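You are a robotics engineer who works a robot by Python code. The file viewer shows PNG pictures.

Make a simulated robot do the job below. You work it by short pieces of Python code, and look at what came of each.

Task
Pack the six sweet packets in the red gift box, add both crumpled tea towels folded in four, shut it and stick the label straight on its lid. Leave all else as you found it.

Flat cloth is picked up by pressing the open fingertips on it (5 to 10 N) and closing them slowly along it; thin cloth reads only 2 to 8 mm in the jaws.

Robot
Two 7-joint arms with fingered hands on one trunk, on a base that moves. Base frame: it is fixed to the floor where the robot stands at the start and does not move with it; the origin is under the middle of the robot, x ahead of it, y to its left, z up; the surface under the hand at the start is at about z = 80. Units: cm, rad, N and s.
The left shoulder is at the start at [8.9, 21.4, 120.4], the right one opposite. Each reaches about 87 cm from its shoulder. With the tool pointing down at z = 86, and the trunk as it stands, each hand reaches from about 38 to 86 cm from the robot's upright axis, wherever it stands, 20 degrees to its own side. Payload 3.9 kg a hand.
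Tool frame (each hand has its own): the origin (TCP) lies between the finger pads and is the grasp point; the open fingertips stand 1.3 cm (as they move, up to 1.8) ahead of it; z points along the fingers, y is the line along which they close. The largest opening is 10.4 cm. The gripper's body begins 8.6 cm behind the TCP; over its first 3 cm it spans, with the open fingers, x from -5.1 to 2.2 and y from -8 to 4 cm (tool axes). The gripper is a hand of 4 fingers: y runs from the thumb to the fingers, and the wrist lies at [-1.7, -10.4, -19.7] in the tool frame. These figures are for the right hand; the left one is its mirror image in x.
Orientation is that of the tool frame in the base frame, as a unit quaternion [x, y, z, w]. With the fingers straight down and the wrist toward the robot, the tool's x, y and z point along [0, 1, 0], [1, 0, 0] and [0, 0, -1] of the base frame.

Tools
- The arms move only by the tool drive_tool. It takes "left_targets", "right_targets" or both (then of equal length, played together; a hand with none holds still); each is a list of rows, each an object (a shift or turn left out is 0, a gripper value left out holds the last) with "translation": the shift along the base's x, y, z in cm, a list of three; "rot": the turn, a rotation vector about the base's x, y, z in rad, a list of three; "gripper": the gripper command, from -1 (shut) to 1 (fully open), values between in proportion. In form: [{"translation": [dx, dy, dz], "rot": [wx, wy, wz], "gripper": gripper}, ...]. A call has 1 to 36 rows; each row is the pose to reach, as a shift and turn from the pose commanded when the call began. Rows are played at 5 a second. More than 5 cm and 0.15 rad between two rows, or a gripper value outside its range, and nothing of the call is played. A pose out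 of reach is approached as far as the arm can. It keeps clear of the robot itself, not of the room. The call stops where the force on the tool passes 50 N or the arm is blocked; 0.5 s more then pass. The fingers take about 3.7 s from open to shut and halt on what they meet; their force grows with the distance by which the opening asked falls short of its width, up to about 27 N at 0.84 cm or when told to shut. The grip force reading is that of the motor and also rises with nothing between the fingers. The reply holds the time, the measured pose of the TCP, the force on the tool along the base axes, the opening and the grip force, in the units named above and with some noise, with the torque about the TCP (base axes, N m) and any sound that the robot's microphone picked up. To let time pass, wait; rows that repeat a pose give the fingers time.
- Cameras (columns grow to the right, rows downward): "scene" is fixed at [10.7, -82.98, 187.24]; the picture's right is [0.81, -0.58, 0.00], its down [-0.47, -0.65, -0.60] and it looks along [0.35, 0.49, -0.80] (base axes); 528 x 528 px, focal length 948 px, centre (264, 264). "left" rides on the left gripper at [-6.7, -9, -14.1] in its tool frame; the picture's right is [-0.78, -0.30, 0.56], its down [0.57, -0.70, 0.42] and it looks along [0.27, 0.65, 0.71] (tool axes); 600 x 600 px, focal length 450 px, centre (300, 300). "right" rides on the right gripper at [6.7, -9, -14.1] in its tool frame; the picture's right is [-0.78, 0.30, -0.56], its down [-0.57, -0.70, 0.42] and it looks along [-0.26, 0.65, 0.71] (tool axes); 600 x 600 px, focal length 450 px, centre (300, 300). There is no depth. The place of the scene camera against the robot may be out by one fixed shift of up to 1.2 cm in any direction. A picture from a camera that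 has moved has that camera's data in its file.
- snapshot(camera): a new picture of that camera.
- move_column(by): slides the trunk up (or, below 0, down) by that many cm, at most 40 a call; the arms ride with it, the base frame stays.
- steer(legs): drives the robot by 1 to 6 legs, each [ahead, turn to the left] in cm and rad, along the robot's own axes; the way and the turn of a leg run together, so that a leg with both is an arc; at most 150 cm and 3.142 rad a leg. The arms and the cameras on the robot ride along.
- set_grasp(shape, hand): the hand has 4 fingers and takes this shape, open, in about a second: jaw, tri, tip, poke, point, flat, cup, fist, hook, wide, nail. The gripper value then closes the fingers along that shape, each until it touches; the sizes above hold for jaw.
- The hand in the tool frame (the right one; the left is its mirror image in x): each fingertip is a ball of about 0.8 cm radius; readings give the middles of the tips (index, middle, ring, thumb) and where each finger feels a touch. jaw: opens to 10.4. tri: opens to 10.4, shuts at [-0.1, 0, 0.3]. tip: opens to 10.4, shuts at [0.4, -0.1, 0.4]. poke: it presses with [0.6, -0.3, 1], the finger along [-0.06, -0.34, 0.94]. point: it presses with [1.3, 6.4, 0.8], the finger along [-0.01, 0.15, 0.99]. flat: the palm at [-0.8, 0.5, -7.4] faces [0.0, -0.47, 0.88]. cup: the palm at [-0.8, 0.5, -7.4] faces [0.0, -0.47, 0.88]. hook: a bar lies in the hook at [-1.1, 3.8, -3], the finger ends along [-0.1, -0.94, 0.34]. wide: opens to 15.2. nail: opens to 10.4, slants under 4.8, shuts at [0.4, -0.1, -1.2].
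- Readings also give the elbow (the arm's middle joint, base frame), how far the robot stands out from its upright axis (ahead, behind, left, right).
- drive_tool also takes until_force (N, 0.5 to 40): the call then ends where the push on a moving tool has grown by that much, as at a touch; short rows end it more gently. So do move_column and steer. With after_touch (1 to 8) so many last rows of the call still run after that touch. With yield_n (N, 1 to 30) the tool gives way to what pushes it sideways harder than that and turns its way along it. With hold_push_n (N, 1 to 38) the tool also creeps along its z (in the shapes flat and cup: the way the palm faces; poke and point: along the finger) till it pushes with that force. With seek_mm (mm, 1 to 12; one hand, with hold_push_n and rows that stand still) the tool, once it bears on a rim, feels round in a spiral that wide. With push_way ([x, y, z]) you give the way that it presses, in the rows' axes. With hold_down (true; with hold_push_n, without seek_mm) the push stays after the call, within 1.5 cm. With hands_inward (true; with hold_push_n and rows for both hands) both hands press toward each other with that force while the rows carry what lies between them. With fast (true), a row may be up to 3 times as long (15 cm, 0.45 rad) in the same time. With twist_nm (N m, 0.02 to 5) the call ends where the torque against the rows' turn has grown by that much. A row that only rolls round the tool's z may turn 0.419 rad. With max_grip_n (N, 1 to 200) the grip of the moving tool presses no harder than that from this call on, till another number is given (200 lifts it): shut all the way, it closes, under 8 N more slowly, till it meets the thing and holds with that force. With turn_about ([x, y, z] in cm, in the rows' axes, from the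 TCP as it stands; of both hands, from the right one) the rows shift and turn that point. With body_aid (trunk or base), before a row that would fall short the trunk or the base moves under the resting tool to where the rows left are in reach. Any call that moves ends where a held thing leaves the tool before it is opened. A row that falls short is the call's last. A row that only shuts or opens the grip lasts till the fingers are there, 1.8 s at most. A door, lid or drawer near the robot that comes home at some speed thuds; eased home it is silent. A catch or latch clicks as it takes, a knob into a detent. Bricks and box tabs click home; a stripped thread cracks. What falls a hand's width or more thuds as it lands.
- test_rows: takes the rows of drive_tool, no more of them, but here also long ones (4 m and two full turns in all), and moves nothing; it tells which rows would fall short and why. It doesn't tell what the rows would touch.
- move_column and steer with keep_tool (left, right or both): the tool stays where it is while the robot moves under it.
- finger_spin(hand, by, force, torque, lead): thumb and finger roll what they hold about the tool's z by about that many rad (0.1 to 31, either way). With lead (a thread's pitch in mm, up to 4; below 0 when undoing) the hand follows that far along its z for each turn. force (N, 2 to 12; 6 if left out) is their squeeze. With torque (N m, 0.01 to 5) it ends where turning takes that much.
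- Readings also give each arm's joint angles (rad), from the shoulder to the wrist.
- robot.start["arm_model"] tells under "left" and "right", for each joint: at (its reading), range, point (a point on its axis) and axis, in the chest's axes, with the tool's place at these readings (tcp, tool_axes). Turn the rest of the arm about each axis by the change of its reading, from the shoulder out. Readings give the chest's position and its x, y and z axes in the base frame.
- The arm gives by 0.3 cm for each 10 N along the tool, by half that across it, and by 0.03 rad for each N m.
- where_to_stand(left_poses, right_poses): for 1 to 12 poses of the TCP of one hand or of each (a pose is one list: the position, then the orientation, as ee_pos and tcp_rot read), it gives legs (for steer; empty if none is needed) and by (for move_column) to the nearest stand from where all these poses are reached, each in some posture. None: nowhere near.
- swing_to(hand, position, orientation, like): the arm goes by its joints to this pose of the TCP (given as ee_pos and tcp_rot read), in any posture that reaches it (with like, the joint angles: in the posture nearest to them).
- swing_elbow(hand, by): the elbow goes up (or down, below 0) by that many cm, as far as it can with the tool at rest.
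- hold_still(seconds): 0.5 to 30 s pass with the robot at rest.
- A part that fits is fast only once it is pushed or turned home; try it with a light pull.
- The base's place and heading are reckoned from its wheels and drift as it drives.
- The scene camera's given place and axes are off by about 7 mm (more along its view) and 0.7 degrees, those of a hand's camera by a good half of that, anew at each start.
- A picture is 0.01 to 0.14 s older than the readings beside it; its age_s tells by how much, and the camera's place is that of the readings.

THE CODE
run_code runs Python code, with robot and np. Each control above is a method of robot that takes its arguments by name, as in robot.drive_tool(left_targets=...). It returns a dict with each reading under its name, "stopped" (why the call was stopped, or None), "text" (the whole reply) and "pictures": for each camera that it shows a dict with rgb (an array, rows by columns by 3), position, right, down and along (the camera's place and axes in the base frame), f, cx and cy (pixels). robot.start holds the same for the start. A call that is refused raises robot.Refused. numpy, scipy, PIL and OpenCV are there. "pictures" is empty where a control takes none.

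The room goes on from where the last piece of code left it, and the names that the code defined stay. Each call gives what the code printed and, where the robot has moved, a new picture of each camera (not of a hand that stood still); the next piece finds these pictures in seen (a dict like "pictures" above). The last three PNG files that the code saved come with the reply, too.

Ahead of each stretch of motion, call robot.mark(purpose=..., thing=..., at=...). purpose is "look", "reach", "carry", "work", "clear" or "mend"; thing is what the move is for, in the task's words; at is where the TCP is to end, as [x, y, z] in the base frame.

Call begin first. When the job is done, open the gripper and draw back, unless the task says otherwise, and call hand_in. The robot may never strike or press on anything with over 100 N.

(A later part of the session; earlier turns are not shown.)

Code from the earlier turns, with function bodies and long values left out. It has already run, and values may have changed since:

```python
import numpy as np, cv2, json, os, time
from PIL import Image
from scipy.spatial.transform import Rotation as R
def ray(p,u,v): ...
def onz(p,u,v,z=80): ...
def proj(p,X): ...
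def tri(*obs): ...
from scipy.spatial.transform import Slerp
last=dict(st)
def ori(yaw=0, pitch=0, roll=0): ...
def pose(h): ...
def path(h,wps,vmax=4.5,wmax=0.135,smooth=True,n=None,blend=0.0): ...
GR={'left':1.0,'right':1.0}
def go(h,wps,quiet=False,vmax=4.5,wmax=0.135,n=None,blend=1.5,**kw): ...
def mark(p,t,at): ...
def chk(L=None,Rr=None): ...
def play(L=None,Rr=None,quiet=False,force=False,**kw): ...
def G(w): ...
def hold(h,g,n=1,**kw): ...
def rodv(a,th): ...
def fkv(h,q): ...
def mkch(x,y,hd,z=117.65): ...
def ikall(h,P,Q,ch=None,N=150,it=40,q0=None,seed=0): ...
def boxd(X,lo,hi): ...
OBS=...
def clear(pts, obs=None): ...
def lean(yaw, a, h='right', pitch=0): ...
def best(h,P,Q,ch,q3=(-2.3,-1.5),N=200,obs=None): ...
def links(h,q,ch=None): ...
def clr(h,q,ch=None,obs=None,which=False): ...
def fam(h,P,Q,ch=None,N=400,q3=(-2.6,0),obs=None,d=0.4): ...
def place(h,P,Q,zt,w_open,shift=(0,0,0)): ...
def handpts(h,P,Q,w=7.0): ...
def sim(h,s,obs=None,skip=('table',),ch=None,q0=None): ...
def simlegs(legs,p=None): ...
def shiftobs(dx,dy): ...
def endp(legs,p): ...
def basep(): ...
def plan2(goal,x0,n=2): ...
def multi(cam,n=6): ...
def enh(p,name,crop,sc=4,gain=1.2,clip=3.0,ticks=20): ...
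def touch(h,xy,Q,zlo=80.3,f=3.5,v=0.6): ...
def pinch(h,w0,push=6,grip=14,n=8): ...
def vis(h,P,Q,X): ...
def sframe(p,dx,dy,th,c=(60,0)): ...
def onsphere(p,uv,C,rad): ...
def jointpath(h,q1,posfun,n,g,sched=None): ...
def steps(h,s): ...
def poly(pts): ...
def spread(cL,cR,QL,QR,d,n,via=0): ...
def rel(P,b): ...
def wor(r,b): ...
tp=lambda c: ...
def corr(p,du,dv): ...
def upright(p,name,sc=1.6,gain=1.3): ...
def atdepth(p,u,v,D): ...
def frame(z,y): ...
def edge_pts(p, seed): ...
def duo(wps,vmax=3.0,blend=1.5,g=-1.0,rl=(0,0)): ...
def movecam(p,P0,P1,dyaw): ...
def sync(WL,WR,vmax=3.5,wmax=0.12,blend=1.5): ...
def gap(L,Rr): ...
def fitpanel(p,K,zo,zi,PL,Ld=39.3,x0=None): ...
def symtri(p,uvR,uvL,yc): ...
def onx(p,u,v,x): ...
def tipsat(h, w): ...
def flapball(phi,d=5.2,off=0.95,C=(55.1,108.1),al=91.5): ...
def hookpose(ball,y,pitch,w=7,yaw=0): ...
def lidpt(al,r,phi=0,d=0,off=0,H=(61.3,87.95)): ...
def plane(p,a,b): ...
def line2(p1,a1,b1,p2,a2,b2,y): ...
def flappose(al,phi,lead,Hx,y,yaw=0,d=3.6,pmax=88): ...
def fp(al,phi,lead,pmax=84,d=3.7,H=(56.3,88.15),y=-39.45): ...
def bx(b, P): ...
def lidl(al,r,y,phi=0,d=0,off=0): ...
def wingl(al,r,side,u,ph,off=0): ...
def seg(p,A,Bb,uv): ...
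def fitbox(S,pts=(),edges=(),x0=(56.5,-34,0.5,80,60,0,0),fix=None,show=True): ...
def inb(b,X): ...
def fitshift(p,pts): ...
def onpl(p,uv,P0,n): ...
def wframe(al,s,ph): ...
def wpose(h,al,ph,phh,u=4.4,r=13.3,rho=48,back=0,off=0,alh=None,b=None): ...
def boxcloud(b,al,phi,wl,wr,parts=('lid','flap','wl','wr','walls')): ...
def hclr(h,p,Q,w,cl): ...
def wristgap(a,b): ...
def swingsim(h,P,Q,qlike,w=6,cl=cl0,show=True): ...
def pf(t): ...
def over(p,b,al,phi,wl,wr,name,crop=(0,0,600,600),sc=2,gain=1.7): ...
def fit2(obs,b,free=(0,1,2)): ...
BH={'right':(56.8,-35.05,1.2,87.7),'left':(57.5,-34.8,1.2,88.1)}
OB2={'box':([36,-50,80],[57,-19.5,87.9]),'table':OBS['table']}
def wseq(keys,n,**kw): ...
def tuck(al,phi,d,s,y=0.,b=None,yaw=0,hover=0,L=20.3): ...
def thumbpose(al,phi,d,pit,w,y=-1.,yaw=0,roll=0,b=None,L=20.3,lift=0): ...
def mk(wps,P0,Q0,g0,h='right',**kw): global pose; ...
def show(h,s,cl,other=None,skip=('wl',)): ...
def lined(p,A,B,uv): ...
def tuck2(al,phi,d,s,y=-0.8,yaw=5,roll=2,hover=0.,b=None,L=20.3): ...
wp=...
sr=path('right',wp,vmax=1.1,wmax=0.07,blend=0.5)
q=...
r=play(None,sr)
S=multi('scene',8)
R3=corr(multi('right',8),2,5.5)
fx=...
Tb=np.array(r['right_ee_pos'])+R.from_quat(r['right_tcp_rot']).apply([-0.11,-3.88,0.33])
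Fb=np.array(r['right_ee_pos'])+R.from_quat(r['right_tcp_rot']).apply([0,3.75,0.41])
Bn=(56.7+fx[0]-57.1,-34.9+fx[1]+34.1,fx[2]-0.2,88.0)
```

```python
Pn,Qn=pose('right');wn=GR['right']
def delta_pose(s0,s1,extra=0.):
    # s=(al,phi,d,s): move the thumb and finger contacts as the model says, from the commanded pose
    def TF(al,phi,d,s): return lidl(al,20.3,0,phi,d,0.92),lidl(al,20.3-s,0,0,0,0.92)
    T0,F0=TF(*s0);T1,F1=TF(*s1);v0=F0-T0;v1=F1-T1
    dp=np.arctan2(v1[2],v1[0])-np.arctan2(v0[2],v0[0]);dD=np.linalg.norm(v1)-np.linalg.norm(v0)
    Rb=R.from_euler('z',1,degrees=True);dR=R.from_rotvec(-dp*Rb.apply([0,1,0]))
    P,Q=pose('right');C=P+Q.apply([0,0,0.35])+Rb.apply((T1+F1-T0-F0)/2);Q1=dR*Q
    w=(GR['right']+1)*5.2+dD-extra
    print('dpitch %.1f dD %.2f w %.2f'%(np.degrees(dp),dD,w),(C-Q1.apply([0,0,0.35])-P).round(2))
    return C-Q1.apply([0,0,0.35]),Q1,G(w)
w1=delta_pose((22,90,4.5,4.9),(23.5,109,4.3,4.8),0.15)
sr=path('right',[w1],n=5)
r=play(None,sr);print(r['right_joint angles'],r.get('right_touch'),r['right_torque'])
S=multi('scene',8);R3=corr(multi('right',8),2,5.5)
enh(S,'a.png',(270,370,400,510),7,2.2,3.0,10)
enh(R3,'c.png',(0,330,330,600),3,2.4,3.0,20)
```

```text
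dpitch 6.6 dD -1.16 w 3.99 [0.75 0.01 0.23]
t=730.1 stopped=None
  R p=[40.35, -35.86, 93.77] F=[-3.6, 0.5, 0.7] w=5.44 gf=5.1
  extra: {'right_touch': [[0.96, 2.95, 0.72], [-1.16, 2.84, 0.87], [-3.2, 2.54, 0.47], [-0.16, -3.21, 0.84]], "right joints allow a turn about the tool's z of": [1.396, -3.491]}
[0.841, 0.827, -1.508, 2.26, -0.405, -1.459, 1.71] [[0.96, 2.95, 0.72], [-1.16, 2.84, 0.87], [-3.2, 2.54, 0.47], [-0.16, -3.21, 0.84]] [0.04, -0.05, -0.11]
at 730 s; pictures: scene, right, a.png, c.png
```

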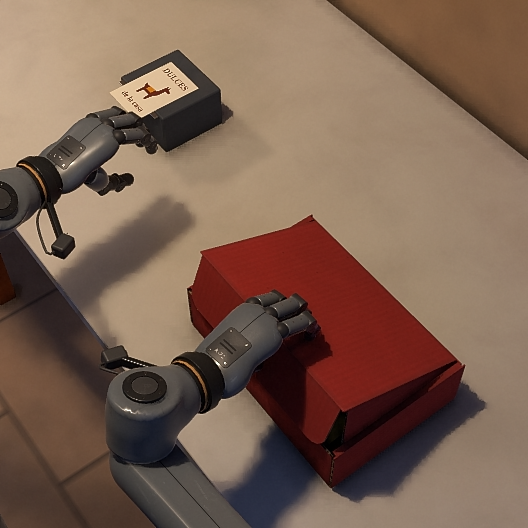

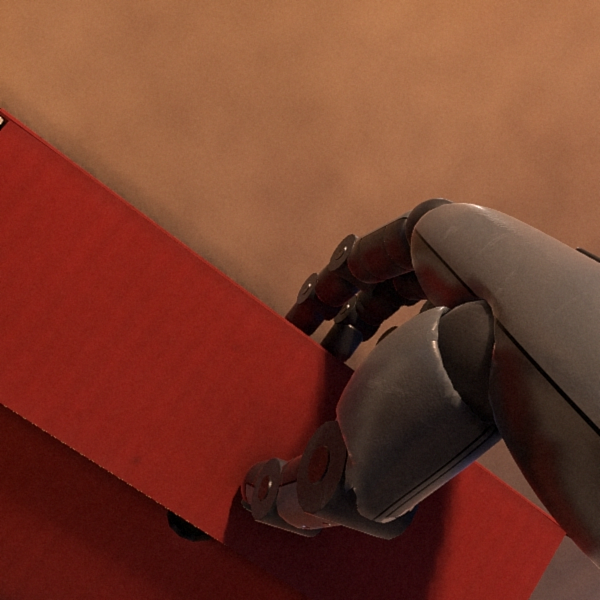

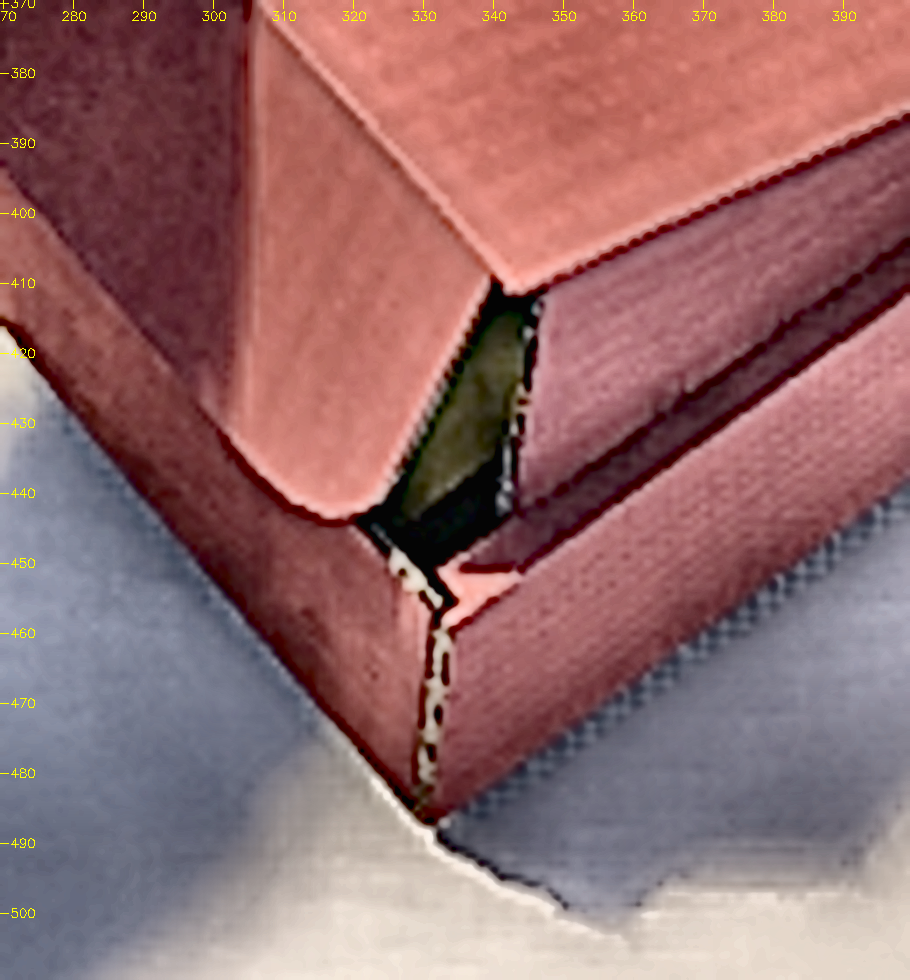

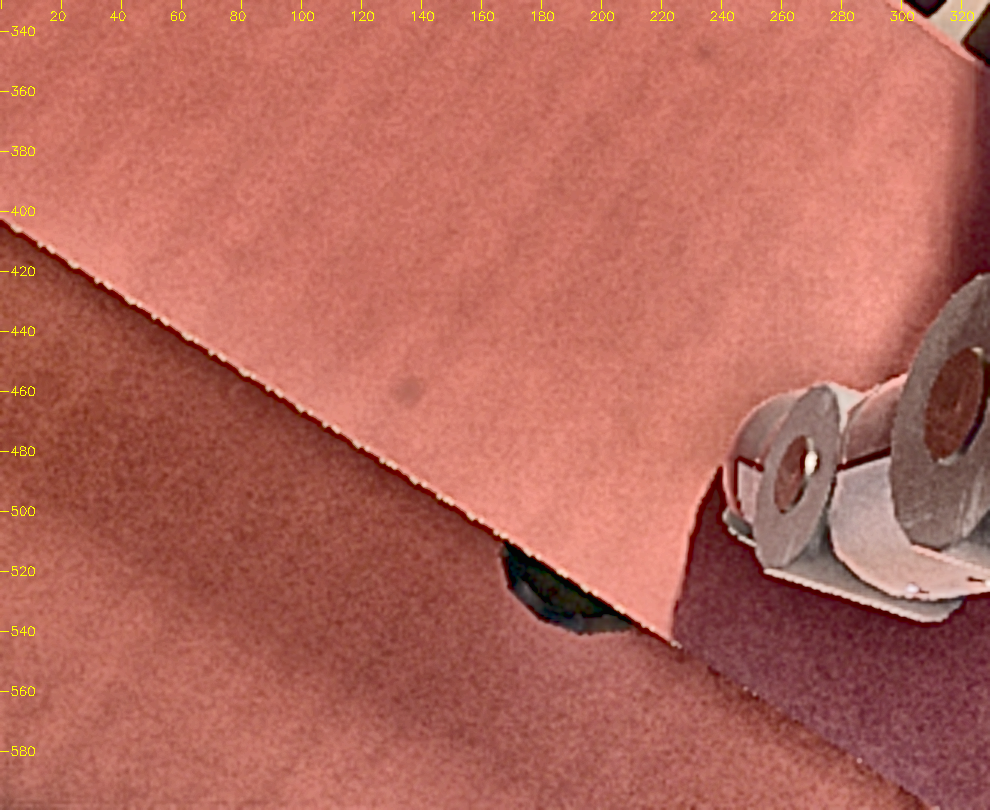

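```python
enh(S,'a.png',(175,200,480,500),3,1.8,3.0,20)
fx=fitbox(S,dict(BL=(311.5,215),BR=(465.5,365),FL=(187.5,287.5),FR=(333,457.5),FRb=(331,487),CL=(201,251),CR=(343,411)),[(195,308),(208,324),(270,393),(297,426)],(58.5,-34,1,23,91,86,86))
print('tip',lidl(fx[3],20.3,0,fx[4],7.45,0.15).round(2))
Bl=(fx[0]+0.8,fx[1]-0.8,fx[2],88.3);BH['left']=Bl
cls=[np.vstack(list(boxcloud(Bl,al,ph,87,87).values())) for al,ph in ((24,108),)]
Xr,rr=handpts('right',*pose('right'),5.4)
res=[]
for yaw in (-45,-55,-65,-75,-85,-95):
  for pit in (-15,-5,5,15,25,35,45):
    for rol in (10,0,-10,-20,-30):
      for w in (0.5,5,10.4):
        Q=ori(yaw+1,pit,rol);X,rad=handpts('left',np.zeros(3),Q,w)
        tips=Q.apply([[-0.7-0.05*w,w/2+0.75,0.35],[1.1,w/2+0.8,0.4],[3+0.05*w,w/2+0.8,0],[0,-w/2-0.8,0.25]]);j=tips[:,0].argmin() if w<10 else tips[:3,0].argmin()
        for yy in (0,2.5):
            P=bx(Bl,np.array([0.15+0.8,yy,-3.0]))-tips[j]
            Xw=X+P;mask=np.ones(len(X),bool);mask[[11,12]]=False
            if j==3: mask[14]=False
            c=min((np.linalg.norm(Xw[mask][:,None]-C[None],axis=2).min(1)-rad[mask]).min() for C in cls)
            tb=(Xw[:,2]-rad).min()-80.2;cr=(np.linalg.norm(Xw[:,None]-Xr[None],axis=2)-rad[:,None]-rr[None]).min()
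            if c>0.1 and tb>1.0 and cr>1.5:
                qq,m,pts=ikall('left',P,Q,q0=np.array([[0.3,0.6,0,1.6,0.3,-1.2,1.5],[0.6,1,-0.8,1.4,0,-1.2,2],[1,0.6,-0.8,0.9,1.6,-1.3,-0.6]]),it=50)
                if len(qq): res.append((yaw,pit,rol,w,yy,int(j),round(float(c),1),round(float(tb),1),round(float(cr),1),float(m.max().round(2)),qq[m.argmax()].round(2)))
for x in sorted(res,key=lambda x:-x[9])[:45]: print(x)
```

```text
Hx,Hy,yaw,alpha,phi,wl,wr [ 58.7 -34.2   1.2  22.1  90.6  86.   86. ] res [ 0.8  0.7 -0.8 -0.   0.9  1.8  0.3 -1.   0.1  0.1 -0.3  1.2 -0.8 -1.8 -0.4 -0.9  1.1  0.1]
tip [-21.68   0.     0.76]
(-45, 5, -20, 10.4, 0, 0, 0.4, 2.9, 8.3, 1.08, array([ 0.81,  0.68, -0.78,  1.39,  1.45, -0.91, -0.12]))
(-45, -5, -10, 10.4, 0, 0, 0.1, 3.8, 5.3, 1.06, array([ 1.23,  0.83, -1.36,  1.45,  1.57, -0.76,  0.14]))
(-55, 5, -10, 10.4, 0, 0, 0.4, 3.1, 8.5, 1.06, array([ 0.86,  0.67, -0.81,  1.37,  1.42, -0.95, -0.3 ]))
(-45, -5, -10, 10.4, 2.5, 0, 0.2, 3.8, 7.3, 1.05, array([ 1.22,  0.88, -1.37,  1.47,  1.62, -0.75,  0.09]))
(-45, -5, -20, 10.4, 0, 0, 0.4, 3.5, 8.0, 1.01, array([ 1.22,  0.79, -1.31,  1.3 ,  1.85, -0.81, -0.05]))
(-55, -15, 0, 10.4, 0, 0, 0.2, 4.2, 5.2, 1.0, array([ 1.3 ,  0.69, -1.34,  1.31,  1.51, -1.01, -0.06]))
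(-65, -15, 0, 10.4, 0, 0, 0.3, 4.2, 7.0, 1.0, array([ 1.36,  0.65, -1.4 ,  1.18,  1.69, -1.01, -0.34]))
(-45, 5, -10, 10.4, 0, 0, 0.4, 3.1, 5.7, 0.99, array([ 0.75,  0.67, -0.77,  1.52,  1.16, -0.91,  0.01]))
(-45, -5, 0, 10.4, 0, 0, 0.1, 4.2, 2.6, 0.98, array([ 0.95,  0.71, -1.  ,  1.53,  1.07, -1.01,  0.2 ]))
(-45, 5, -10, 10.4, 2.5, 0, 0.3, 3.1, 8.1, 0.98, array([ 0.73,  0.71, -0.73,  1.53,  1.2 , -0.92, -0.04]))
(-45, -5, -20, 10.4, 2.5, 0, 0.2, 3.5, 9.9, 0.96, array([ 1.21,  0.84, -1.32,  1.31,  1.9 , -0.81, -0.1 ]))
(-55, 5, -20, 10.4, 0, 0, 0.8, 2.9, 10.9, 0.94, array([ 0.9 ,  0.59, -0.73,  1.16,  1.61, -1.06, -0.43]))
(-55, -15, -10, 10.4, 0, 0, 0.2, 3.9, 7.9, 0.93, array([ 1.29,  0.63, -1.27,  1.13,  1.7 , -1.08, -0.17]))
(-65, 5, -10, 10.4, 0, 0, 0.5, 3.1, 11.2, 0.93, array([ 0.94,  0.58, -0.76,  1.15,  1.57, -1.08, -0.61]))
(-45, -5, -30, 10.4, 0, 0, 0.6, 3.1, 10.6, 0.87, array([ 0.94,  0.58, -0.76,  1.13,  1.6 , -1.14, -0.12]))
(-65, -15, -10, 10.4, 0, 0, 0.5, 3.9, 9.6, 0.87, array([ 1.36,  0.54, -1.33,  0.92,  1.86, -1.14, -0.47]))
(-55, 5, -30, 10.4, 0, 0, 0.7, 2.7, 13.4, 0.81, array([ 0.98,  0.49, -0.67,  0.88,  1.75, -1.2 , -0.56]))
(-65, 5, -20, 10.4, 0, 0, 0.7, 2.9, 13.5, 0.77, array([ 1.04,  0.47, -0.71,  0.83,  1.7 , -1.23, -0.74]))
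(-55, -15, -10, 0.5, 2.5, 3, 0.1, 3.4, 8.6, 0.64, array([ 1.36,  0.34, -1.27,  0.68,  1.75, -1.1 , -0.35]))
(-55, -5, -20, 0.5, 2.5, 3, 0.1, 3.6, 10.3, 0.61, array([ 1.2 ,  0.32, -0.81,  0.64,  1.58, -1.18, -0.47]))
(-45, -5, -30, 0.5, 2.5, 3, 0.2, 3.4, 11.9, 0.56, array([ 1.17,  0.33, -0.75,  0.59,  1.64, -1.16, -0.34]))
(-55, -5, -20, 0.5, 0, 3, 0.1, 3.6, 9.4, 0.5, array([ 1.25,  0.24, -0.81,  0.53,  1.58, -1.16, -0.49]))
(-75, -5, -10, 0.5, 2.5, 0, 0.2, 3.9, 11.3, 0.49, array([ 1.26,  0.28, -0.82,  0.52,  1.59, -1.29, -0.9 ]))
(-55, -15, -10, 0.5, 0, 3, 0.1, 3.4, 8.4, 0.48, array([ 1.39,  0.22, -1.25,  0.52,  1.74, -1.11, -0.38]))
(-45, -15, -20, 0.5, 2.5, 3, 0.3, 3.3, 10.8, 0.46, array([ 1.28,  0.24, -0.89,  0.49,  1.52, -1.21, -0.25]))
(-45, -5, -30, 0.5, 0, 3, 0.2, 3.4, 10.9, 0.46, array([ 1.22,  0.25, -0.75,  0.49,  1.64, -1.15, -0.35]))
(-65, -15, -10, 0.5, 2.5, 3, 0.2, 3.4, 9.0, 0.33, array([ 1.37,  0.16, -1.03,  0.36,  1.61, -1.24, -0.66]))
(-65, -15, -20, 10.4, 0, 0, 0.7, 3.5, 12.2, 0.33, array([ 1.35,  0.24, -0.92,  0.36,  1.65, -1.4 , -0.67]))
(-75, -5, -10, 0.5, 0, 0, 0.2, 3.9, 10.0, 0.33, array([ 1.35,  0.19, -0.9 ,  0.36,  1.68, -1.25, -0.94]))
at 730 s; pictures: a.png
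```

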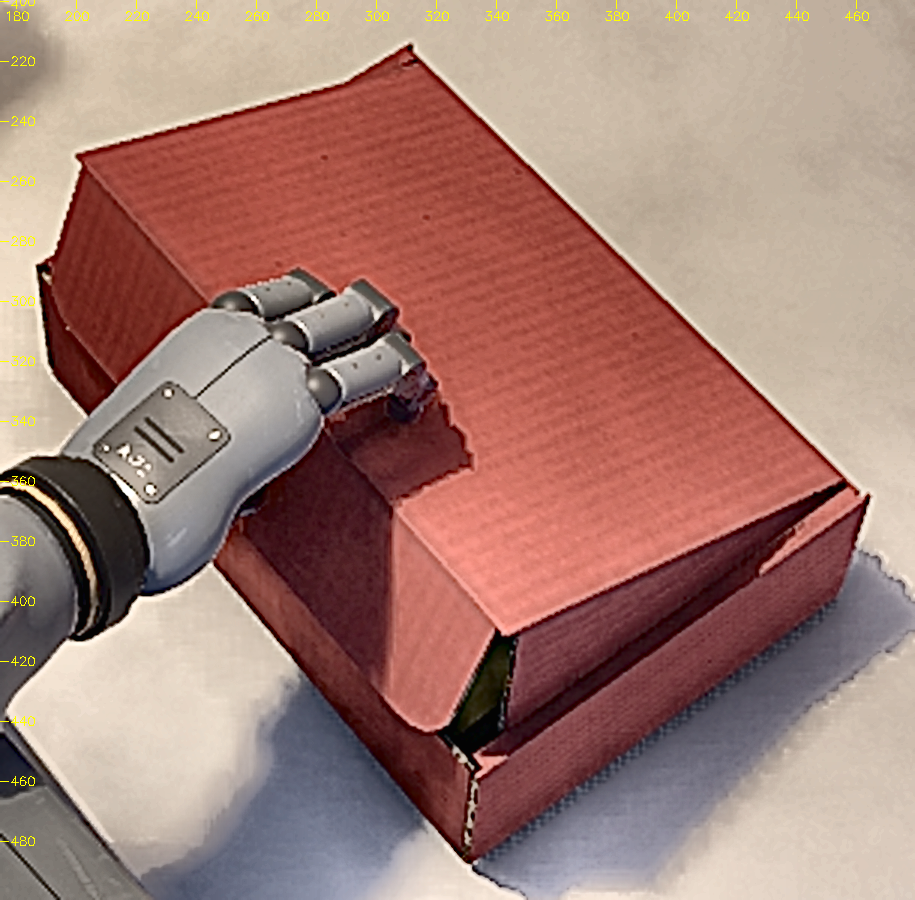

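```python
def solid(b,al,X):
    Y=R.from_euler('z',-b[2],degrees=True).apply(X-np.array([b[0],b[1],b[3]]))
    d1=boxd(Y,(-20.3,-14.75,-8.15),(0.15,14.75,0.0))
    a=np.radians(al);r_=-Y[:,0]*np.cos(a)+Y[:,2]*np.sin(a);n_=Y[:,0]*np.sin(a)+Y[:,2]*np.cos(a)
    d2=boxd(np.c_[r_,Y[:,1],n_],(0,-13.7,-7.4),(20.3,13.7,0.15));d2=np.where(Y[:,0]>0.15,np.maximum(d2,Y[:,0]-0.15),d2)
    return np.minimum(d1,d2)
res=[]
for yaw in (-35,-45,-55,-65,-75,-85):
  for pit in (-20,-10,0,10,20,30,40):
    for rol in (20,10,0,-10,-20,-30):
      for w in (0.3,):
        Q=ori(yaw+1,pit,rol);X,rad=handpts('left',np.zeros(3),Q,w)
        tips=Q.apply([[-0.7,w/2+0.65,0.35],[1.1,w/2+0.7,0.4],[3,w/2+0.7,0],[0,-w/2-0.75,0.25]]);j=tips[:,0].argmin()
        for yy in (0.5,):
            P=bx(Bl,np.array([0.15+0.8,yy,-1.2]))-tips[j]
            Xw=X+P;mask=np.ones(len(X),bool);mask[[11,12,14]]=False
            d=solid(Bl,24,Xw[mask])-rad[mask];c=d.min()
            cr=(np.linalg.norm(Xw[:,None]-Xr[None],axis=2)-rad[:,None]-rr[None]).min()
            if c>-0.1 and cr>1.5:
                qq,m,pts=ikall('left',P,Q,q0=np.array([[0.3,0.6,0,1.6,0.3,-1.2,1.5],[0.6,1,-0.8,1.4,0,-1.2,2],[1,0.6,-0.8,0.9,1.6,-1.3,-0.6]]),it=50)
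                if len(qq): res.append((yaw,pit,rol,int(j),round(float(c),1),int(np.where(mask)[0][d.argmin()]),round(float(cr),1),float(m.max().round(2)),qq[m.argmax()].round(2)))
for x in sorted(res,key=lambda x:-x[7])[:40]: print(x)
```

```text
(-75, 10, 10, 0, 0.3, 13, 7.3, 1.11, array([ 1.06,  0.71, -1.06,  1.36,  1.57, -0.72, -0.66]))
(-55, 20, -10, 3, 0.0, 13, 6.6, 1.09, array([ 0.98,  0.69, -0.98,  1.31,  1.72, -0.61, -0.45]))
(-85, 0, 20, 0, 0.3, 8, 6.7, 1.09, array([ 1.11,  0.69, -1.13,  1.4 ,  1.42, -0.78, -0.73]))
(-35, 0, -10, 3, 0.6, 13, 5.1, 1.08, array([ 1.22,  0.68, -1.31,  1.34,  1.32, -0.71,  0.43]))
(-35, 0, -20, 3, 0.6, 13, 7.2, 1.08, array([ 1.25,  0.68, -1.32,  1.23,  1.67, -0.67,  0.23]))
(-45, 0, 0, 3, 0.6, 13, 3.5, 1.08, array([ 1.29,  0.68, -1.42,  1.36,  1.3 , -0.69,  0.3 ]))
(-35, 0, 0, 3, 0.5, 13, 3.3, 1.06, array([ 1.19,  0.65, -1.3 ,  1.4 ,  1.03, -0.81,  0.56]))
(-45, 0, -10, 3, 0.7, 13, 5.7, 1.06, array([ 1.32,  0.66, -1.4 ,  1.24,  1.65, -0.68,  0.08]))
(-65, 10, 10, 3, 0.1, 13, 3.4, 1.06, array([ 1.01,  0.68, -1.07,  1.45,  1.21, -0.67, -0.24]))
(-45, 20, -20, 3, -0.1, 13, 6.9, 1.05, array([ 0.91,  0.65, -0.87,  1.3 ,  1.67, -0.63, -0.31]))
(-65, 20, 0, 3, -0.0, 13, 6.6, 1.05, array([ 1.07,  0.73, -1.12,  1.34,  1.81, -0.55, -0.63]))
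(-35, 10, -10, 3, 0.2, 13, 3.1, 1.04, array([ 1.26,  0.79, -1.52,  1.47,  1.12, -0.4 ,  0.7 ]))
(-75, 0, 20, 0, 0.5, 8, 4.2, 1.04, array([ 1.05,  0.68, -1.1 ,  1.47,  1.15, -0.79, -0.41]))
(-85, 10, 10, 0, 0.5, 13, 9.8, 1.04, array([ 1.09,  0.64, -1.  ,  1.2 ,  1.76, -0.87, -1.  ]))
(-35, 0, 10, 3, 0.3, 13, 1.6, 1.02, array([ 1.17,  0.61, -1.3 ,  1.43,  0.8 , -0.91,  0.63]))
(-45, 10, 0, 3, 0.2, 13, 2.0, 1.02, array([ 0.92,  0.62, -0.96,  1.46,  0.94, -0.76,  0.21]))
(-55, 0, 0, 3, 0.6, 13, 4.1, 1.02, array([ 1.41,  0.67, -1.54,  1.29,  1.65, -0.61, -0.05]))
(-55, 10, 0, 3, 0.3, 13, 3.6, 1.02, array([ 0.95,  0.62, -0.94,  1.39,  1.2 , -0.77, -0.13]))
(-85, 10, 20, 0, 0.2, 13, 8.6, 1.02, array([ 0.88,  0.62, -0.81,  1.41,  1.38, -0.83, -0.89]))
(-55, 0, 10, 3, 0.4, 13, 1.7, 1.01, array([ 1.37,  0.7 , -1.55,  1.42,  1.23, -0.61,  0.23]))
(-35, 10, -20, 3, 0.2, 13, 5.5, 1.0, array([ 0.89,  0.6 , -0.85,  1.36,  1.25, -0.74,  0.18]))
(-65, 10, 0, 3, 0.4, 13, 5.6, 1.0, array([ 1.02,  0.6 , -0.94,  1.29,  1.48, -0.82, -0.46]))
(-75, 0, 10, 0, 0.8, 13, 5.9, 1.0, array([ 1.06,  0.59, -0.98,  1.3 ,  1.36, -0.94, -0.57]))
(-75, 10, 20, 0, -0.0, 13, 6.0, 1.0, array([ 0.86,  0.66, -0.89,  1.51,  1.13, -0.73, -0.53]))
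(-45, 10, -10, 3, 0.3, 13, 4.5, 0.99, array([ 0.92,  0.59, -0.87,  1.36,  1.22, -0.79,  0.02]))
(-65, -10, 10, 3, 0.5, 8, 3.3, 0.98, array([ 1.42,  0.58, -1.51,  1.23,  1.52, -0.81, -0.19]))
(-55, -10, 10, 3, 0.7, 13, 3.0, 0.97, array([ 1.34,  0.57, -1.42,  1.26,  1.3 , -0.88,  0.06]))
(-65, 20, -10, 3, 0.2, 13, 8.9, 0.97, array([ 0.99,  0.57, -0.82,  1.11,  1.83, -0.87, -0.77]))
(-75, -10, 20, 0, 0.1, 8, 3.0, 0.97, array([ 1.08,  0.57, -1.06,  1.38,  1.08, -1.01, -0.43]))
(-65, 0, 10, 3, 0.5, 13, 2.8, 0.96, array([ 1.03,  0.56, -0.99,  1.35,  1.13, -0.92, -0.27]))
(-75, 10, 0, 0, 0.4, 13, 9.2, 0.96, array([ 1.04,  0.56, -0.86,  1.13,  1.66, -0.97, -0.8 ]))
(-85, 0, 10, 0, 0.7, 8, 8.2, 0.96, array([ 1.1 ,  0.56, -0.96,  1.18,  1.52, -1.01, -0.85]))
(-35, 10, -30, 3, 0.1, 13, 8.0, 0.95, array([ 0.88,  0.55, -0.74,  1.22,  1.5 , -0.8 , -0.03]))
(-55, 10, -10, 3, 0.4, 13, 6.2, 0.95, array([ 0.97,  0.55, -0.83,  1.23,  1.45, -0.88, -0.32]))
(-45, -10, 10, 3, 0.7, 13, 3.2, 0.94, array([ 1.27,  0.54, -1.32,  1.26,  1.12, -0.98,  0.27]))
(-45, 10, -20, 3, 0.3, 13, 7.2, 0.94, array([ 0.94,  0.54, -0.78,  1.21,  1.47, -0.86, -0.17]))
(-55, 20, -20, 3, 0.1, 13, 9.2, 0.94, array([ 0.95,  0.54, -0.75,  1.08,  1.81, -0.88, -0.63]))
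(-75, -10, 10, 0, 0.5, 8, 5.1, 0.94, array([ 1.51,  0.61, -1.62,  1.21,  1.81, -0.76, -0.52]))
(-35, -10, -10, 3, 0.9, 13, 7.5, 0.93, array([ 1.24,  0.53, -1.2 ,  1.12,  1.39, -0.96,  0.3 ]))
(-45, -10, 0, 3, 0.9, 13, 5.4, 0.93, array([ 1.29,  0.53, -1.3 ,  1.16,  1.36, -0.95,  0.16]))
at 730 s; pictures: none, as the robot has not moved
```

```python
Qh=ori(-63,0,-3);tips=Qh.apply([[-0.7,0.8,0.35],[1.1,0.85,0.4],[3,0.85,0],[0,-0.9,0.25]]);j=tips[:,0].argmin();print(tips.round(2),j)
Ph=bx(Bl,np.array([0.95,-0.3,-1.4]))-tips[j];print(Ph)
slp=Slerp([0,1],R.concatenate([pose('left')[1],Qh]))
wp=[(np.array([55,-17,99.]),slp(0.5),G(1.5)),(Ph+[1.8,2,7],slp(0.95),G(0.3)),(Ph+[1.6,0,2.5],Qh,G(0.3)),(Ph+[1.4,0,0],Qh,G(0.3))]
sl=path('left',wp,vmax=3.6,wmax=0.135,blend=1.0)
q=np.array(last['left_joint angles'])
for p,Q,g in sl:
    qq,m,pts=ikall('left',p,Q,q0=q,it=30)
    if len(qq): q=qq[0]
    X,rad=handpts('left',p,Q,(g+1)*5.2)
    print(p.round(1),len(qq),q.round(2),(solid(Bl,23,X)-rad).min().round(1),gap([(p,Q,g)],[(*pose('right'),GR['right'])]).round(1),clr('left',q,obs={'h':OBS['holder'],'l':([38,-49,88],[59,-20,97])}).round(0))
print(chk(L=sl)[0])
```

```text
[[-0.28 -1.04 -0.31]
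 [ 1.35 -0.27 -0.46]
 [ 3.06  0.6  -0.16]
 [-0.42  0.8  -0.25]] 3
[ 60.83 -36.11  87.15]
[42.8 -5.6 96.7] 1 [-0.03  1.74 -0.7   2.38 -0.56 -1.03  2.12] 12.9 [12.4] [14.]
[45.3 -7.9 97.2] 1 [ 0.08  1.69 -0.7   2.35 -0.43 -0.88  1.94] 11.6 [12.4] [13.]
[ 47.7 -10.2  97.7] 1 [ 0.23  1.62 -0.74  2.3  -0.25 -0.76  1.72] 10.6 [12.8] [12.]
[ 50.2 -12.5  98.1] 1 [ 0.42  1.55 -0.83  2.25 -0.01 -0.67  1.47] 9.1 [13.8] [12.]
[ 52.6 -14.8  98.6] 1 [ 0.63  1.49 -0.95  2.19  0.26 -0.61  1.21] 8.2 [14.8] [11.]
[ 54.7 -17.3  98.6] 1 [ 0.84  1.42 -1.07  2.1   0.54 -0.59  0.96] 7.3 [14.4] [11.]
[ 56.4 -20.2  98.1] 1 [ 1.    1.33 -1.17  2.01  0.78 -0.58  0.74] 6.2 [13.5] [10.]
[ 57.9 -23.4  97.2] 1 [ 1.14  1.22 -1.25  1.9   1.02 -0.59  0.52] 5.8 [12.] [10.]
[ 59.3 -26.6  96.3] 1 [ 1.25  1.09 -1.31  1.75  1.27 -0.61  0.29] 5.6 [10.8] [9.]
[ 60.7 -29.7  95.4] 1 [ 1.32  0.94 -1.33  1.56  1.51 -0.68  0.03] 5.5 [10.1] [9.]
[ 61.9 -32.7  94.2] 1 [ 1.36  0.77 -1.3   1.33  1.7  -0.78 -0.22] 4.9 [10.1] [8.]
[ 62.5 -34.9  92. ] 1 [ 1.36  0.62 -1.28  1.13  1.77 -0.85 -0.37] 3.2 [9.4] [6.]
[ 62.4 -36.1  88.7] 1 [ 1.33  0.52 -1.27  1.    1.8  -0.87 -0.47] 1.3 [8.1] [3.]
[ 62.2 -36.1  87.1] 1 [ 1.31  0.51 -1.28  0.98  1.79 -0.85 -0.49] 1.2 [7.5] [2.]
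True
at 730 s; pictures: scene
```

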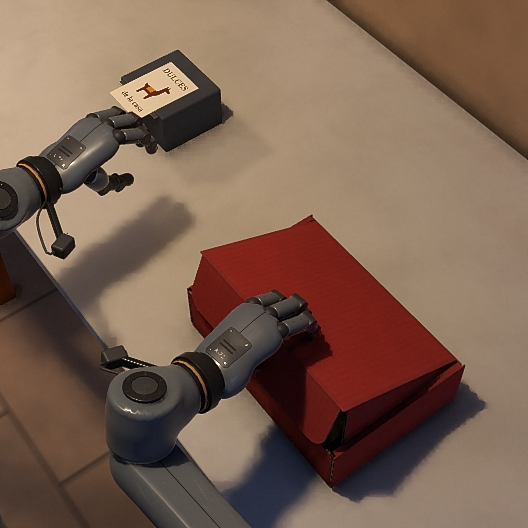

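```python
mark('reach','back wall of the gift box, to brace it',sl[-1][0])
r=play(sl,None);print(r['left_joint angles'],r.get('left_touch'),r.get('right_touch'),r['right_contact_force'])
```

```text
t=733.4 stopped=None
  L p=[62.28, -36.18, 87.11] F=[0.9, -1.0, 0.0] w=0.67 gf=1.3
  extra: {'right_touch': [[0.93, 2.88, 0.71], [-1.09, 2.79, 0.78], [-3.27, 2.47, 0.38], [-0.09, -3.15, 0.82]], "left joints allow a turn about the tool's z of": [0.175, -2.094]}
[1.295, 0.501, -1.239, 0.988, 1.745, -0.864, -0.476] None [[0.93, 2.88, 0.71], [-1.09, 2.79, 0.78], [-3.27, 2.47, 0.38], [-0.09, -3.15, 0.82]] [-3.5, 0.7, 0.8]
at 733 s; pictures: scene, left
```

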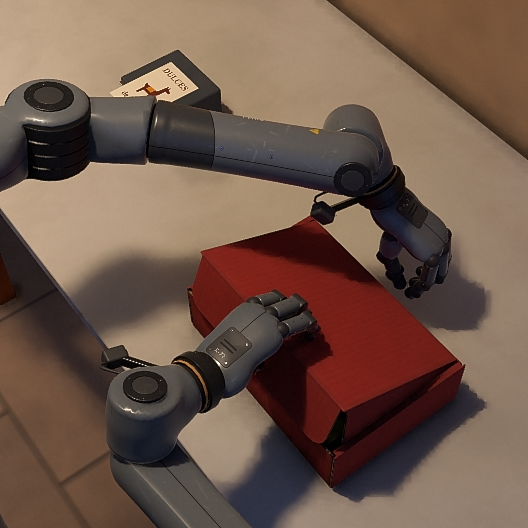

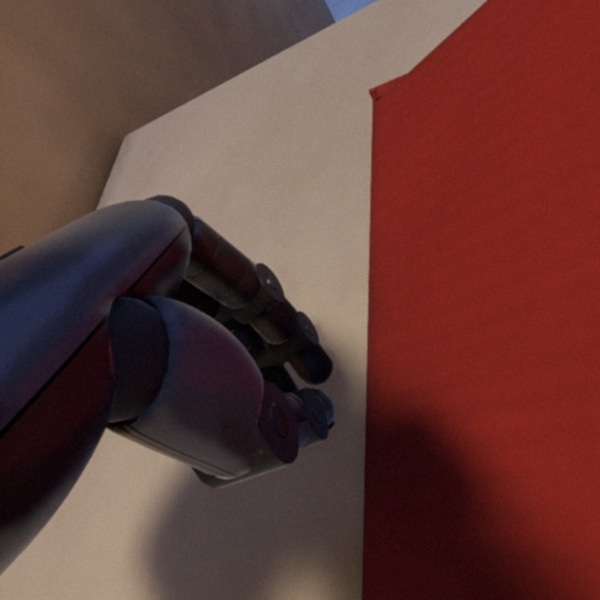

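```python
S=multi('scene',6);L3=corr(multi('left',6),4,5);Sc=sframe(S,-5.6,0,-0.3)
Pl,Ql=np.array(r['left_ee_pos']),R.from_quat(r['left_tcp_rot']);tw=Pl+Ql.apply(r['left_fingertips']);print(tw.round(2))
for z in (87.8,88.3): print(z,[onz(L3,*uv,z).round(2) for uv in [(371,91),(368,250),(366,400),(364,600)]])
X,e=tri((L3,370,91),(Sc,465.5,365));print('BR corner joint',X.round(2),e,'scene only',bx(fx[:3],np.array([0.15,-14.75,-0.25])).round(2))
im=enh(S,None,(360,230,470,320),8,1.8,2.0,10)
for t in tw:
    uv=(proj(Sc,t-[0.8,-0.8,0.15])-[360,230]+0.5)*8;cv2.circle(im,tuple(uv.astype(int)),50,(0,255,0),1);print(proj(Sc,t))
Image.fromarray(im).save('a.png')
```

```text
[[ 61.96 -37.41  86.89]
 [ 63.68 -36.47  86.82]
 [ 65.44 -35.72  87.02]
 [ 61.86 -35.49  86.91]]
87.8 [array([ 59.57, -52.09,  87.8 ]), array([ 59.38, -41.92,  87.8 ]), array([ 59.23, -35.6 ,  87.8 ]), array([ 59.08, -29.87,  87.8 ])]
88.3 [array([ 59.33, -51.32,  88.3 ]), array([ 59.14, -41.51,  88.3 ]), array([ 59.  , -35.43,  88.3 ]), array([ 58.85, -29.91,  88.3 ])]
BR corner joint [ 58.61 -49.51  89.38] [0.21, 0.21] scene only [ 59.11 -48.98  87.9 ]
[417.89 295.13]
[422.94 284.34]
[429.42 273.26]
[407.49 285.61]
at 733 s; pictures: a.png
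```

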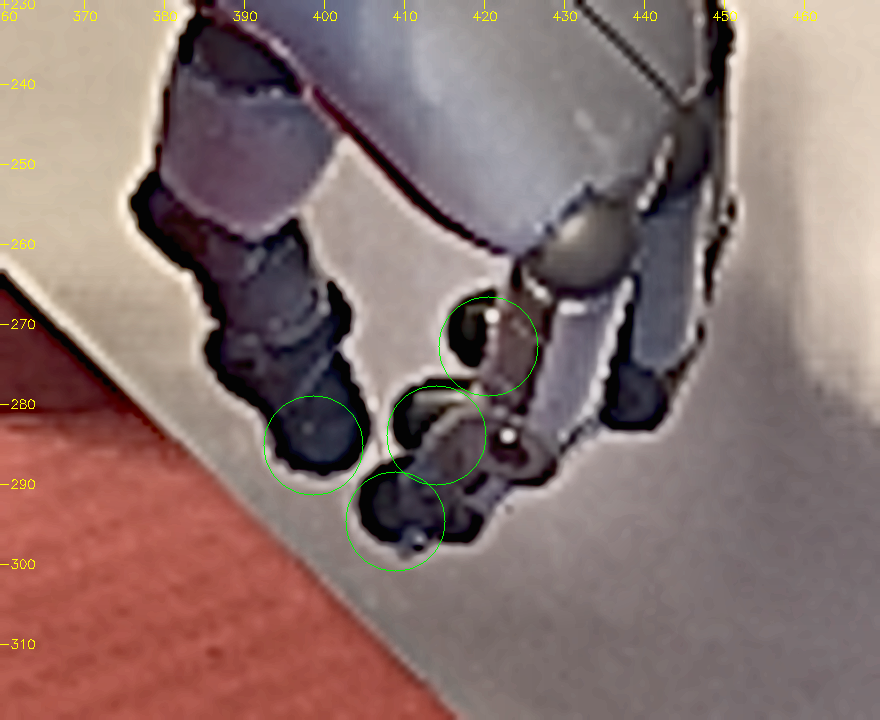

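```python
Pl,Ql=pose('left')
mark('work','draw the gift box against the thumb to fold its tuck flap',Pl+[-3.1,0,0])
r=go('left',[(Pl+[-3.15,-0.05,-0.1],Ql)],vmax=0.55,until_force=14)
print(r['left_joint angles'],r.get('left_touch'),r.get('right_touch'),r['right_contact_force'],r['right_gripper_width'],r['right_gripper_force'])
S=multi('scene',8);R3=corr(multi('right',8),2,5.5)
enh(S,'a.png',(270,370,400,510),7,2.2,3.0,10)
enh(R3,'c.png',(0,330,330,600),3,2.4,3.0,20)
```

```text
t=735.3 stopped=None
  L p=[59.49, -36.04, 87.13] F=[10.2, 0.0, 0.3] w=0.26 gf=0.1
  extra: {'left_touch': [None, None, None, [-0.65, -2.23, -1.72]], 'right_touch': [[1.0, 2.71, 0.59], None, None, [-0.11, -3.14, 0.79]], "left joints allow a turn about the tool's z of": [0.524, -1.047]}
[1.262, 0.625, -1.276, 1.234, 1.672, -0.81, -0.326] [None, None, None, [-0.65, -2.23, -1.72]] [[1.0, 2.71, 0.59], None, None, [-0.11, -3.14, 0.79]] [-6.7, -0.6, 1.4] 5.25 4.7
at 736 s; pictures: scene, left, a.png, c.png
```

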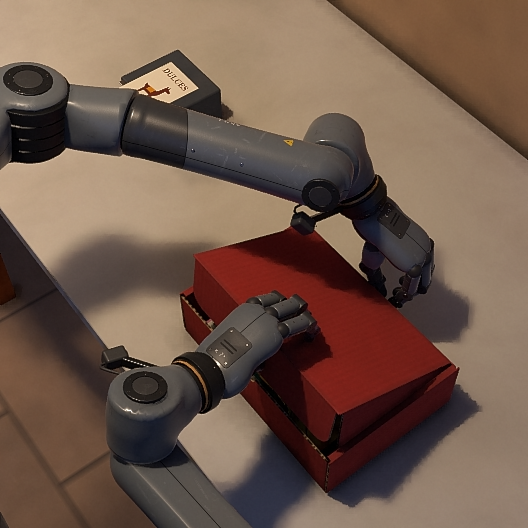

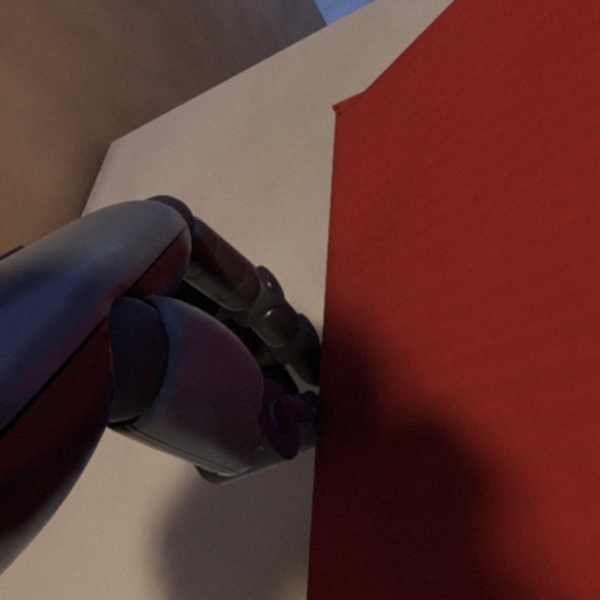

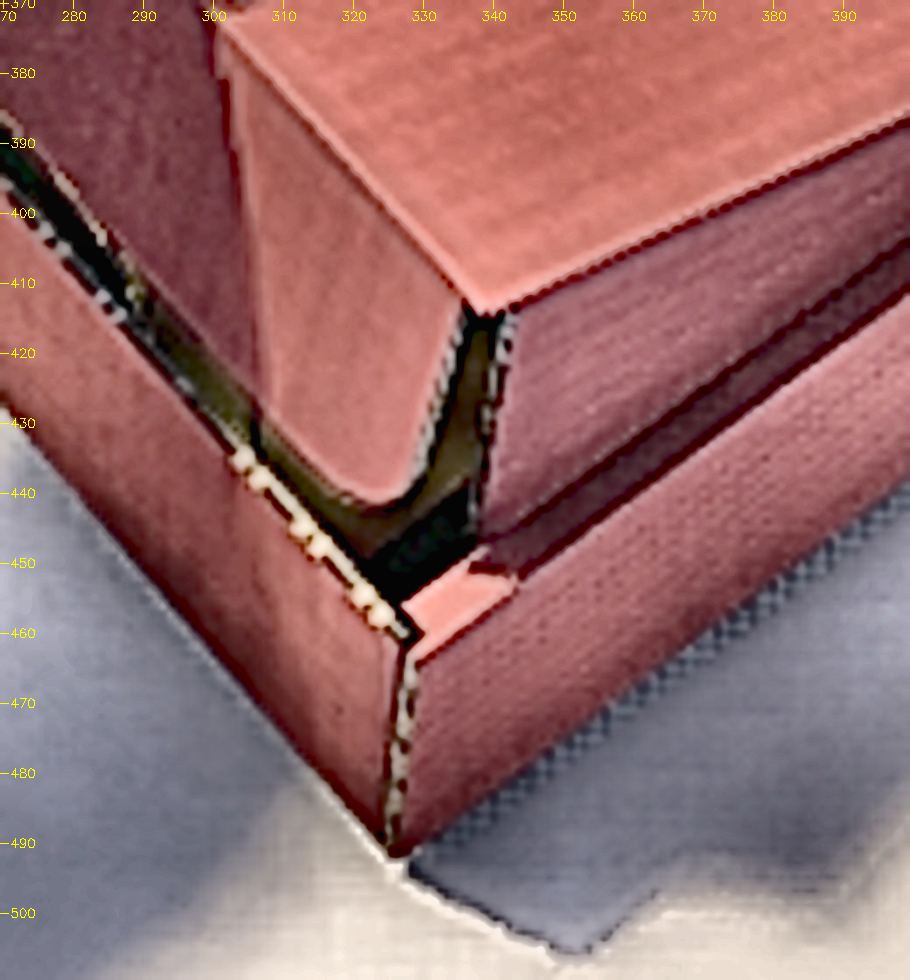

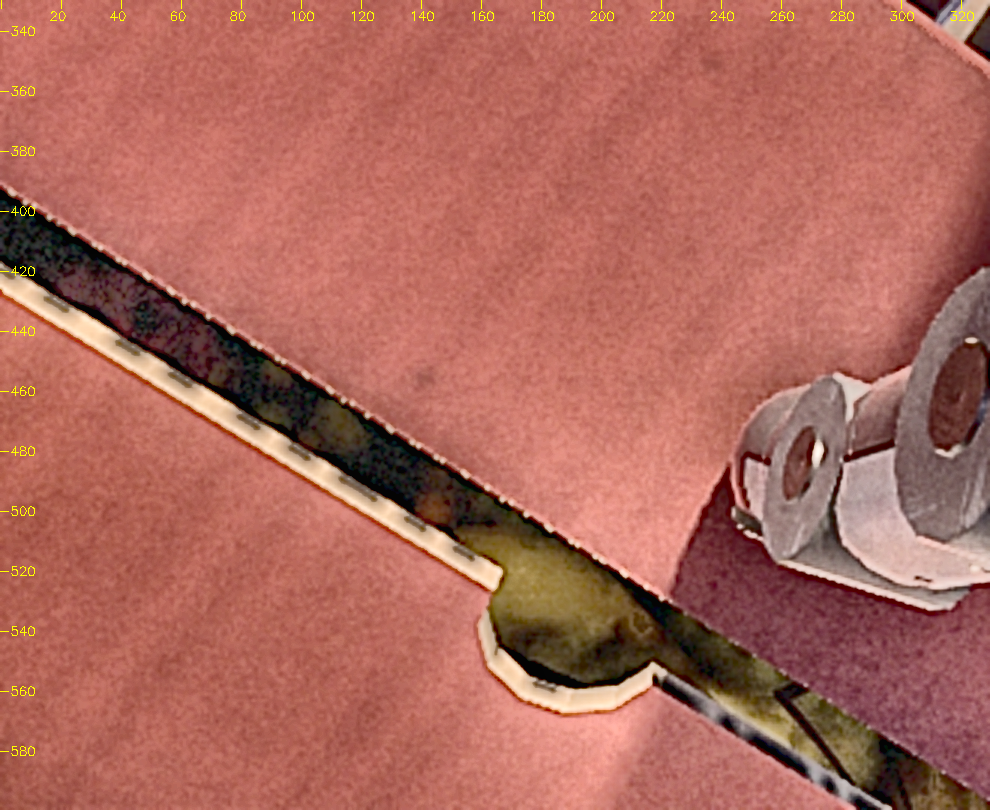

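```python
enh(S,'a.png',(165,235,265,365),7,2.0,3.0,10)
fx=fitbox(S,dict(BR=(459.5,369),FL=(180.5,292.5),FR=(328,462.5),FRb=(326,492),CL=(194,255),CR=(338.5,414.5)),[(270,386),(290,410),(308,429)],(57.7,-34,1,23,104,86,86))
print('tip',lidl(fx[3],20.3,0,fx[4],7.45,0.15).round(2))
Sc=sframe(S,-5.6,0,-0.3)
# lines in the x-z plane of the box from two cameras: rim (inner edge) and flap edge
def line2(p,uvs,b):
    o=np.array(p['position']);ds=[ray(p,*uv)[1] for uv in uvs];n=np.cross(ds[0],ds[-1]);Rb=R.from_euler('z',-b[2],degrees=True)
    n=Rb.apply(n);o=Rb.apply(o-[b[0],b[1],88.15]);return n,o
def isect(a,c,y=0):
    A=np.array([[a[0][0],a[0][2]],[c[0][0],c[0][2]]]);v=[a[0]@a[1]-a[0][1]*y,c[0]@c[1]-c[0][1]*y];return np.linalg.solve(A,v)
for y in (0,):
    rim=isect(line2(Sc,[(272,396),(322,453.5)],fx),line2(R3,[(0,418),(166,519)],fx),y)
    tip=isect(line2(Sc,[(270,386),(308,429)],fx),line2(R3,[(0,392),(220,530)],fx),y)
    print(rim.round(2),tip.round(2),(tip-rim).round(2))
```

```text
Hx,Hy,yaw,alpha,phi,wl,wr [ 57.7 -34.3   1.6  22.8 104.6  86.   86. ] res [-0.2 -0.1  1.4  1.7 -0.  -0.6 -0.   0.3  0.4  0.8 -1.3 -1.4  0.2 -0.6  0.4]
tip [-19.93   0.     0.5 ]
[-20.12  -0.21] [-19.64   0.19] [0.48 0.4 ]
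at 736 s; pictures: a.png
```

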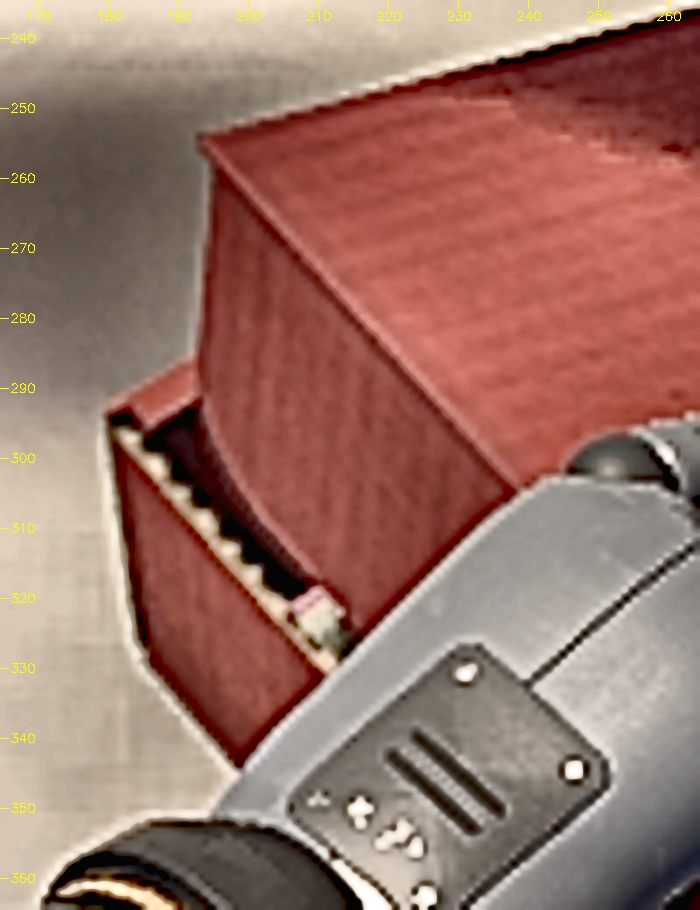

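```python
w1=delta_pose((22.8,105.5,4.4,5.6),(17.2,104.5,4.4,5.6),0)
sr=path('right',[(w1[0],w1[1],GR['right'])],n=5)
mark('work','tuck the flap into the gift box',w1[0])
r=play(None,sr,until_force=12);print(r['right_joint angles'],r.get('right_touch'),r['right_torque'],r['left_contact_force'])
S=multi('scene',8);R3=corr(multi('right',8),2,5.5)
enh(S,'a.png',(270,370,400,510),7,2.2,3.0,10)
enh(R3,'c.png',(0,330,330,600),3,2.4,3.0,20)
```

```text
dpitch 5.2 dD 0.06 w 4.05 [-0.48 -0.01 -1.66]
t=737.4 stopped=None
  R p=[39.86, -35.85, 92.2] F=[-6.0, -0.9, 3.1] w=5.09 gf=4.9
  extra: {'left_touch': [None, None, None, [-0.86, -2.32, -1.73]], 'right_touch': [[0.98, 2.76, 0.72], [-1.06, 2.77, 0.73], [-3.25, 2.39, 0.27], [-0.16, -3.0, 0.78]], "right joints allow a turn about the tool's z of": [1.571, -3.316]}
[0.817, 0.812, -1.583, 2.201, -0.572, -1.463, 1.784] [[0.98, 2.76, 0.72], [-1.06, 2.77, 0.73], [-3.25, 2.39, 0.27], [-0.16, -3.0, 0.78]] [0.01, -0.14, -0.1] [8.5, 0.4, 0.3]
at 737 s; pictures: scene, right, a.png, c.png
```

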